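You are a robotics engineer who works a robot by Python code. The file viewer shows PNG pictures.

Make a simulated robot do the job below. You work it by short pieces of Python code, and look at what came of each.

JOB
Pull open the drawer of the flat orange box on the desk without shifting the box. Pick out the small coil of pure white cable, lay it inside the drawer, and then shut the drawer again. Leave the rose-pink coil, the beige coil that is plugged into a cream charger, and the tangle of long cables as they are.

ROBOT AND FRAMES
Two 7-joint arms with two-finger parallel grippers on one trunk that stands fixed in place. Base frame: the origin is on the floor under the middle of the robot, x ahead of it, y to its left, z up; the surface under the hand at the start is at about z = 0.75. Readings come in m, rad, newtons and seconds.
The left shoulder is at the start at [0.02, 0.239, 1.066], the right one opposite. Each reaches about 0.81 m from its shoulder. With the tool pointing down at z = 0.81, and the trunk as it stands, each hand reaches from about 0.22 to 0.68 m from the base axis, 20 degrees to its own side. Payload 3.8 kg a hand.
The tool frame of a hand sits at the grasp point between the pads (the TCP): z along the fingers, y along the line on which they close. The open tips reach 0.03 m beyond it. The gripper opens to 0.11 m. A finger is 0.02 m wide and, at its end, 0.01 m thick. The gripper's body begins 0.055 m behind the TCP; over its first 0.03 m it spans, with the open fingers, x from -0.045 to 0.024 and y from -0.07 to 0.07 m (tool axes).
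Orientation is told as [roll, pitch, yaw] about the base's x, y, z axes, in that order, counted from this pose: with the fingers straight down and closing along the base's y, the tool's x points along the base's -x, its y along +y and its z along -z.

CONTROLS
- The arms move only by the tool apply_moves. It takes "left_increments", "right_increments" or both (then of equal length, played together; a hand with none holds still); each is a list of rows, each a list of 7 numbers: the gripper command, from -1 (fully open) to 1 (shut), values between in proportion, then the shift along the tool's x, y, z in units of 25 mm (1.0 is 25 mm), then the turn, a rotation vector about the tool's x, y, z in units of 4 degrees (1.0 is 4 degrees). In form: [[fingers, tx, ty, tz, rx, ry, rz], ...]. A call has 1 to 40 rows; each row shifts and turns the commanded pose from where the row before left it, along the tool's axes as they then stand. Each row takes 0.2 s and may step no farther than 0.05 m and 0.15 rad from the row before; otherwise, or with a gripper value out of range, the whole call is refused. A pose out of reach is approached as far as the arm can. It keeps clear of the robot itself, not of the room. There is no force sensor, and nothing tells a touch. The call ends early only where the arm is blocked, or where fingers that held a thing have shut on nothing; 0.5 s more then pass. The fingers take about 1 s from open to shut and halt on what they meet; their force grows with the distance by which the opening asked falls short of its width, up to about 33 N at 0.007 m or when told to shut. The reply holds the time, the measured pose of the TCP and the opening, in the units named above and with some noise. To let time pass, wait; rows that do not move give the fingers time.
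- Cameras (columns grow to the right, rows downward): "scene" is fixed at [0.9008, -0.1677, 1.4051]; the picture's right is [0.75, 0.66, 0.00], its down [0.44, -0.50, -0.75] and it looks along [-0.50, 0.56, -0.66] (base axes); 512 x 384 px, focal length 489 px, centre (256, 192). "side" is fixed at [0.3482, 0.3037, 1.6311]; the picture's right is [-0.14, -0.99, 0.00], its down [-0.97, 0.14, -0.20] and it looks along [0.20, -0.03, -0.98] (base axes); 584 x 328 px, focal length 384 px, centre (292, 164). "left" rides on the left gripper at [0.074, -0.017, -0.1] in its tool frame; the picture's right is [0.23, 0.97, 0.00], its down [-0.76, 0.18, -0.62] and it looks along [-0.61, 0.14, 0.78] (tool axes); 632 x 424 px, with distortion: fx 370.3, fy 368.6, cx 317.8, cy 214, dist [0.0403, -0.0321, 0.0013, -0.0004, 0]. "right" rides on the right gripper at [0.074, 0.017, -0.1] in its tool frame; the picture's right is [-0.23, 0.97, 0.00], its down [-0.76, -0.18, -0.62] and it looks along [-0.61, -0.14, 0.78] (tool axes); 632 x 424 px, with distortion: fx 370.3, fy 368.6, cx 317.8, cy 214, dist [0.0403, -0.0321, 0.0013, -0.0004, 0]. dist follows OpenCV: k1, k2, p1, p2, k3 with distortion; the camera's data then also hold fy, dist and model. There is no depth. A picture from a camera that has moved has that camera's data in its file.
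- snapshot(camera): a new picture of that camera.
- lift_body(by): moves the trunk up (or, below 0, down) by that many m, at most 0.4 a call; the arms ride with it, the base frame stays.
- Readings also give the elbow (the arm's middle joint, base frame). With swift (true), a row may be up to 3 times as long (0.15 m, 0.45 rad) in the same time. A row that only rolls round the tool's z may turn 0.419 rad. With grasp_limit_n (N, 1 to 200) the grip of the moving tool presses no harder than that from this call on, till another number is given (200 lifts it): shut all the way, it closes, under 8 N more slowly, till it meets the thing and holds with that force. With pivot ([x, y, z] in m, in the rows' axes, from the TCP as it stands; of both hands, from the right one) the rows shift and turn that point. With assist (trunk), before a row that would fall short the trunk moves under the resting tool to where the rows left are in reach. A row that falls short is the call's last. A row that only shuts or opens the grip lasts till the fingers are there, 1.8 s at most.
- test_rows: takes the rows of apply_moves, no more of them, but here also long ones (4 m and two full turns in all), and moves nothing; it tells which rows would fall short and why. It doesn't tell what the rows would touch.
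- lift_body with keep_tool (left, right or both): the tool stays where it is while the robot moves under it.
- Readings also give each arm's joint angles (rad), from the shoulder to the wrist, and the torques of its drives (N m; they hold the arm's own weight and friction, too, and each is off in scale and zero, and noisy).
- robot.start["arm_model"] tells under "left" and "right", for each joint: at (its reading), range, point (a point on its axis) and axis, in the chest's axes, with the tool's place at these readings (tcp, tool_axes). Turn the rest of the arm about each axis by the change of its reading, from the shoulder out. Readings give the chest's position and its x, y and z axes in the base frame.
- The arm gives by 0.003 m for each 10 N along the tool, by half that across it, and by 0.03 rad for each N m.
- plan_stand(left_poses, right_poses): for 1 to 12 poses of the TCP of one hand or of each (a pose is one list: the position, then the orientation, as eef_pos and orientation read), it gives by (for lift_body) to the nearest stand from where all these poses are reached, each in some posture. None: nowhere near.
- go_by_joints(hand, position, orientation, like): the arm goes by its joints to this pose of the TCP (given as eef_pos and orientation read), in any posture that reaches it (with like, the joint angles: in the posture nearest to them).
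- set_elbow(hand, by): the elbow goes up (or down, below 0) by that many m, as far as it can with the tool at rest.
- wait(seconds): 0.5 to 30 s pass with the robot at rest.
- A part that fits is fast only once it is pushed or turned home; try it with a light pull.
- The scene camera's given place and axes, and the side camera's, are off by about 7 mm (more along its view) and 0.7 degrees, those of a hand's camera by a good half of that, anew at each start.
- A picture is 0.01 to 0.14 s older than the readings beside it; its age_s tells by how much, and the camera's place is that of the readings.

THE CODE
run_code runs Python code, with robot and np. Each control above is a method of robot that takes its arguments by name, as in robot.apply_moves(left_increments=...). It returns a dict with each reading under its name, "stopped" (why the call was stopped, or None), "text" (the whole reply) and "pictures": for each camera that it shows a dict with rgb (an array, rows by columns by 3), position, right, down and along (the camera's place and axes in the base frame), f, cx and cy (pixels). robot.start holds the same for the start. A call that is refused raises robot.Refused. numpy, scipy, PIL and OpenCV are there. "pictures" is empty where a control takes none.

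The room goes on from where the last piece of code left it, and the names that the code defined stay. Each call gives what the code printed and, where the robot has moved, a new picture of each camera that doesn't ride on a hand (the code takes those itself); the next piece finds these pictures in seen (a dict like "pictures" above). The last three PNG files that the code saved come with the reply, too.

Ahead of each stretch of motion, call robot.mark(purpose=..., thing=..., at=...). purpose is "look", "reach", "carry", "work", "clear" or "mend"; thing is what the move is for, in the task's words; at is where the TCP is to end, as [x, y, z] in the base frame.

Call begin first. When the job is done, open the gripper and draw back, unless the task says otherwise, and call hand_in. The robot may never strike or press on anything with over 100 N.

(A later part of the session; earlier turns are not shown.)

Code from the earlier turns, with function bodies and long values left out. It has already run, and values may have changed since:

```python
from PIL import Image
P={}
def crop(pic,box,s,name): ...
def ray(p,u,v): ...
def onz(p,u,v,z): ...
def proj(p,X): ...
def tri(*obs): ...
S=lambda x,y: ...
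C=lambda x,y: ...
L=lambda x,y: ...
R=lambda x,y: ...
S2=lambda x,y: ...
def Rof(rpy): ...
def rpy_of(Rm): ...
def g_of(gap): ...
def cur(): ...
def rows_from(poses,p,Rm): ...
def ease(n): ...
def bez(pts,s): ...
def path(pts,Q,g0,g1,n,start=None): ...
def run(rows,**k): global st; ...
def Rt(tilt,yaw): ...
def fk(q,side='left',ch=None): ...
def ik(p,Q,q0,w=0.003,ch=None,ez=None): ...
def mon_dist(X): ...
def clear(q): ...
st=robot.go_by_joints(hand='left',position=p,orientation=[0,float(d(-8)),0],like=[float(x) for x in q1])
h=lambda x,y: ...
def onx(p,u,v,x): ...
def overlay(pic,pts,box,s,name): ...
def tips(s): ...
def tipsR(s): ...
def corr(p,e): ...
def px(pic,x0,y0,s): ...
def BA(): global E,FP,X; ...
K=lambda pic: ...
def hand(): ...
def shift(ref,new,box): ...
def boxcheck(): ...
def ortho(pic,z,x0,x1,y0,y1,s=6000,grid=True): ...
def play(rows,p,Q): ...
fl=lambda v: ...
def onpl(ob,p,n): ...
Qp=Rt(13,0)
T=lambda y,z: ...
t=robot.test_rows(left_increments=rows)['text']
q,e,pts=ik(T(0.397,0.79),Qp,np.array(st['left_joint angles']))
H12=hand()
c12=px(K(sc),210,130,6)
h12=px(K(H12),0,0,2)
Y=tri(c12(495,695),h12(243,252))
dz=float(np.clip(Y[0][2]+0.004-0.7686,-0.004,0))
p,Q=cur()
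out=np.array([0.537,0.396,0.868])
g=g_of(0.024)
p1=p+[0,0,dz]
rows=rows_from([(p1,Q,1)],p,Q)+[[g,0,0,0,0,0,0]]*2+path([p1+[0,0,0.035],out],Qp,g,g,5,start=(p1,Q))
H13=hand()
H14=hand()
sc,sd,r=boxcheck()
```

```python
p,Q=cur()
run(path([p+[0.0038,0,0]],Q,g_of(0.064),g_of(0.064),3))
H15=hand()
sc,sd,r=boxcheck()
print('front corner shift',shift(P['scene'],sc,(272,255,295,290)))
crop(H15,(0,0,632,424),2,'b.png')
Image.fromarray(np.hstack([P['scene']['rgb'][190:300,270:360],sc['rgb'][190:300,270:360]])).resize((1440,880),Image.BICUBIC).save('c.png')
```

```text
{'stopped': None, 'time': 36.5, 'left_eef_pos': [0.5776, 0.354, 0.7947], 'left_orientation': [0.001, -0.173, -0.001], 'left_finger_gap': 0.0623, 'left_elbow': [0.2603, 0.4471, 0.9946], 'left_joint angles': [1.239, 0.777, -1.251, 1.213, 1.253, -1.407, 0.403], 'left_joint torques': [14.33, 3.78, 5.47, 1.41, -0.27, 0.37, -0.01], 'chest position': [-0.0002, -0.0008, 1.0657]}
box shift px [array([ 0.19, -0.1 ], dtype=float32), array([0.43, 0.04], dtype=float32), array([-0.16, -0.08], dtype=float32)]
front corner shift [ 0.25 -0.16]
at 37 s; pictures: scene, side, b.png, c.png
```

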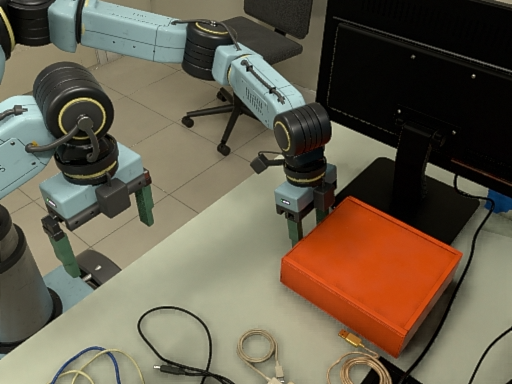

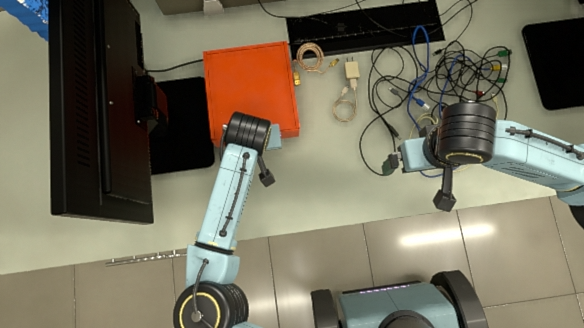

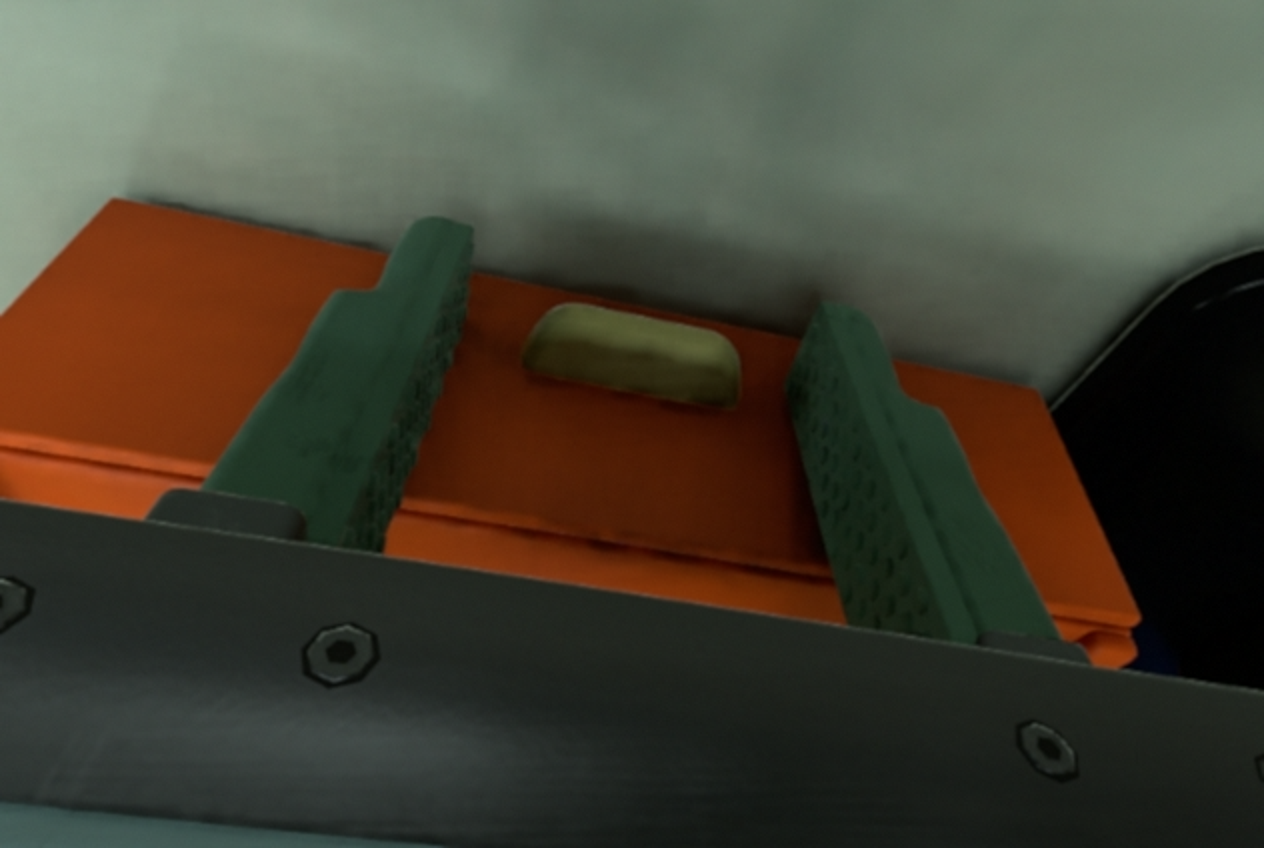

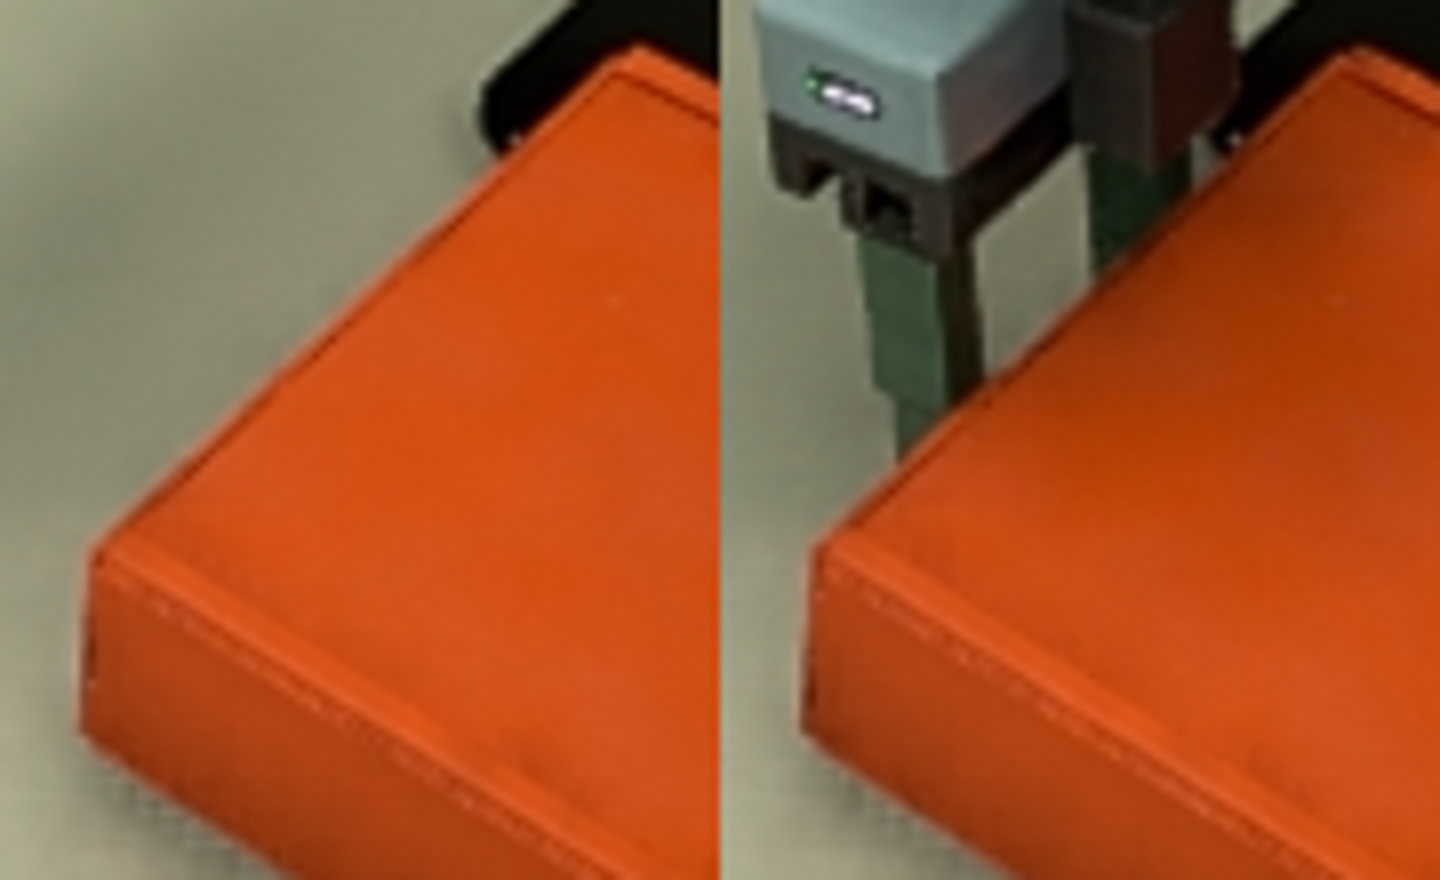

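```python
robot.mark(purpose='clear',thing='drawer of the orange box',at=[0.47,0.35,0.91])
run(path([[0.52,0.354,0.80],[0.47,0.35,0.91]],Rt(10,0),g_of(0.064),-1,8),grasp_limit_n=200)
H16=hand()
sc,sd,r=boxcheck()
print('front corner shift',shift(P['scene'],sc,(272,255,295,290)))
crop(H16,(0,0,632,424),2,'b.png')
Image.fromarray(np.vstack([P['side']['rgb'][20:190,180:530],sd['rgb'][20:190,180:530]])).resize((1050,1020),Image.BICUBIC).save('c.png')
```

```text
{'stopped': None, 'time': 38.6, 'left_eef_pos': [0.471, 0.3529, 0.9124], 'left_orientation': [-0.005, -0.173, 0.006], 'left_finger_gap': 0.1084, 'left_elbow': [0.1904, 0.513, 1.0381], 'left_joint angles': [1.347, 1.087, -1.173, 1.792, 1.407, -1.651, 0.667], 'left_joint torques': [10.56, 3.61, 5.93, 0.9, -0.06, 0.16, -0.07], 'chest position': [-0.001, 0.0015, 1.0647]}
box shift px [array([0.56, 0.13], dtype=float32), array([0.69, 0.15], dtype=float32), array([-0.21, -0.28], dtype=float32)]
front corner shift [ 0.39 -0.11]
at 39 s; pictures: scene, side, b.png, c.png
```

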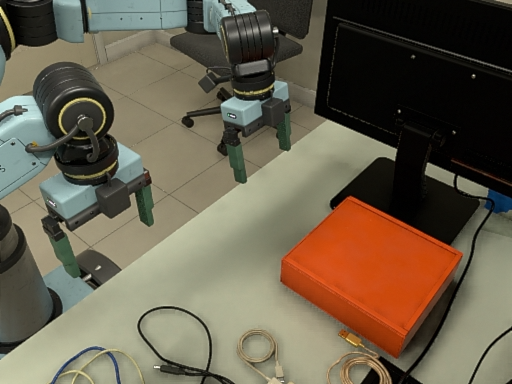

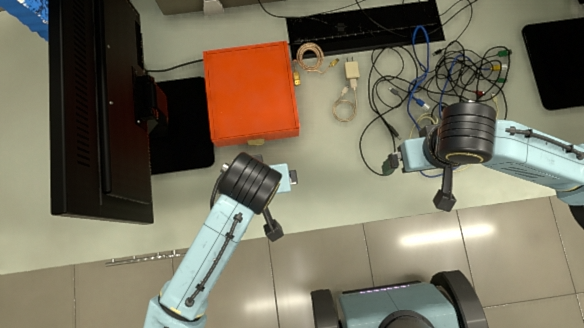

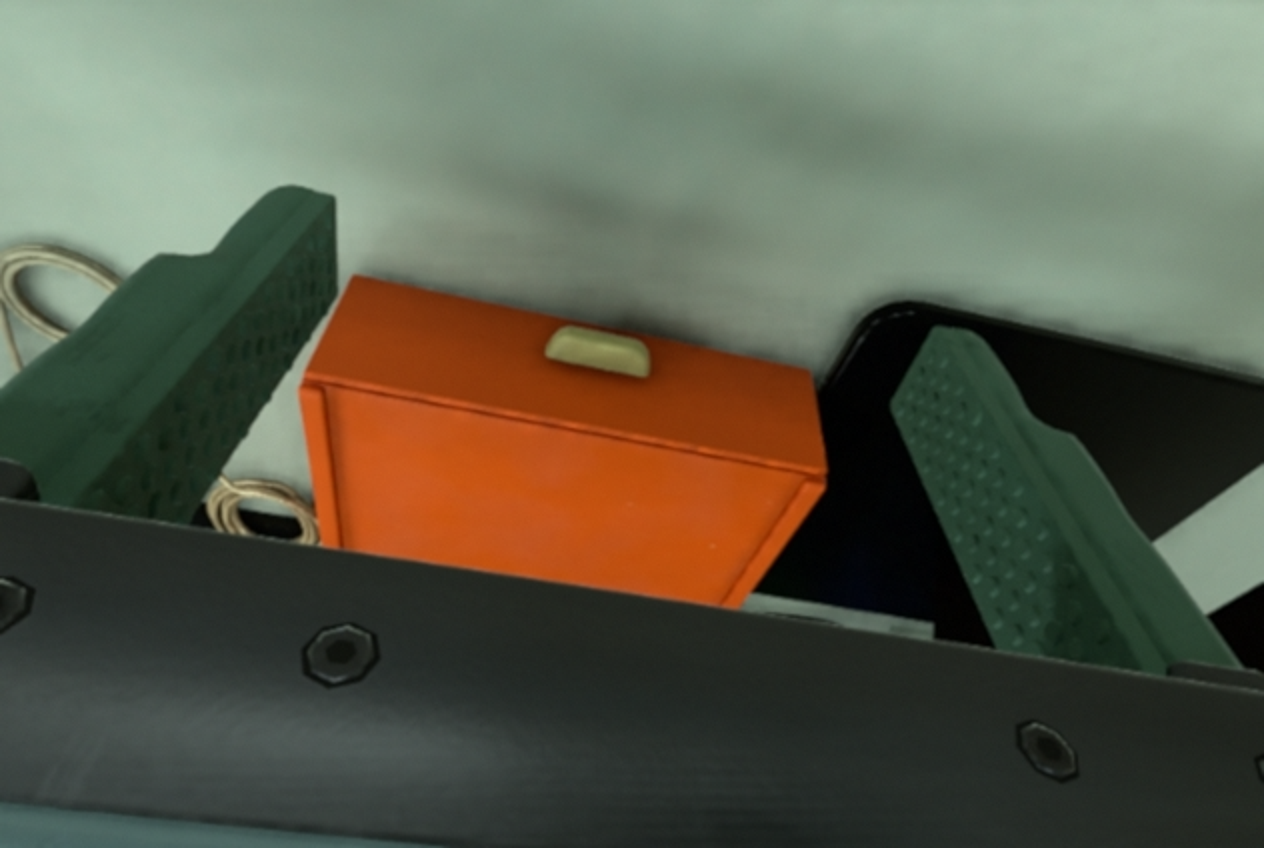

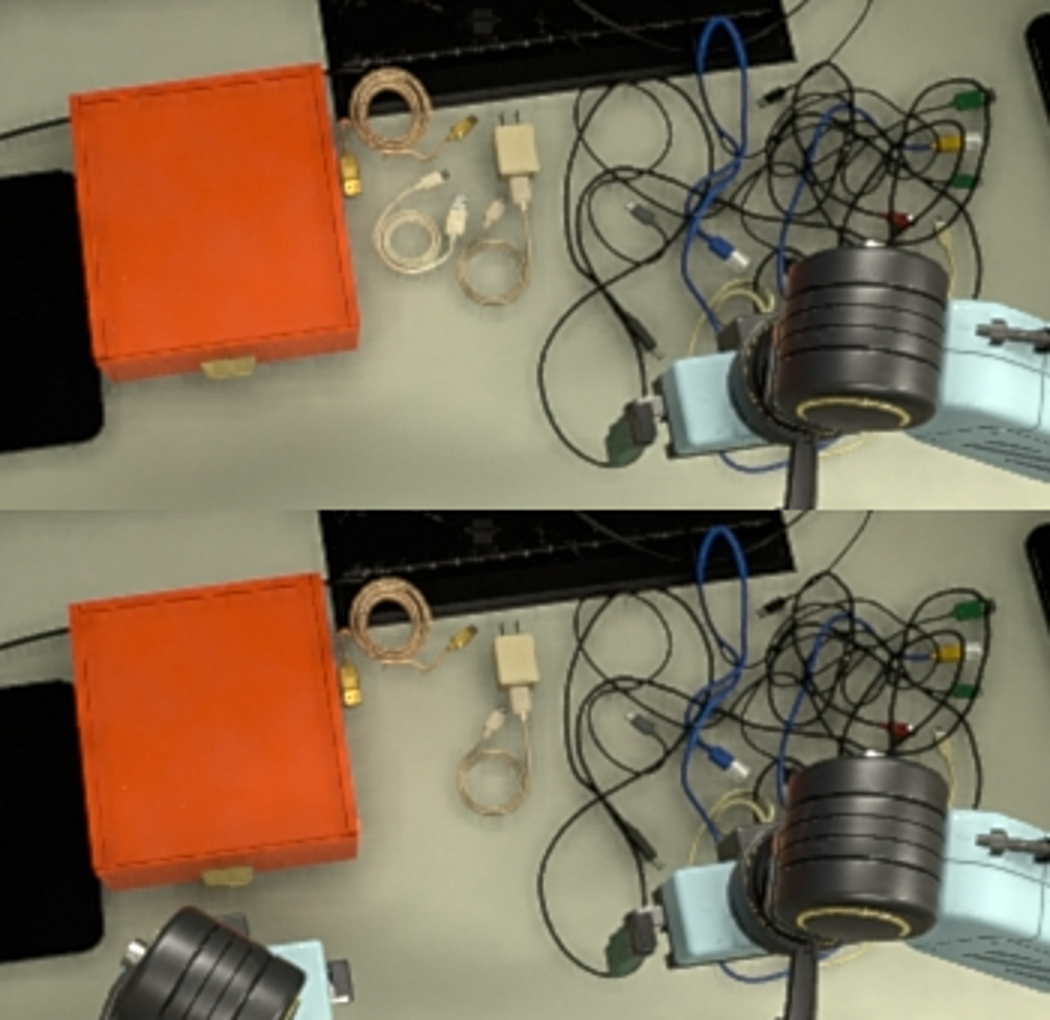

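Request:
hand_in()

```text
Handed in.
```

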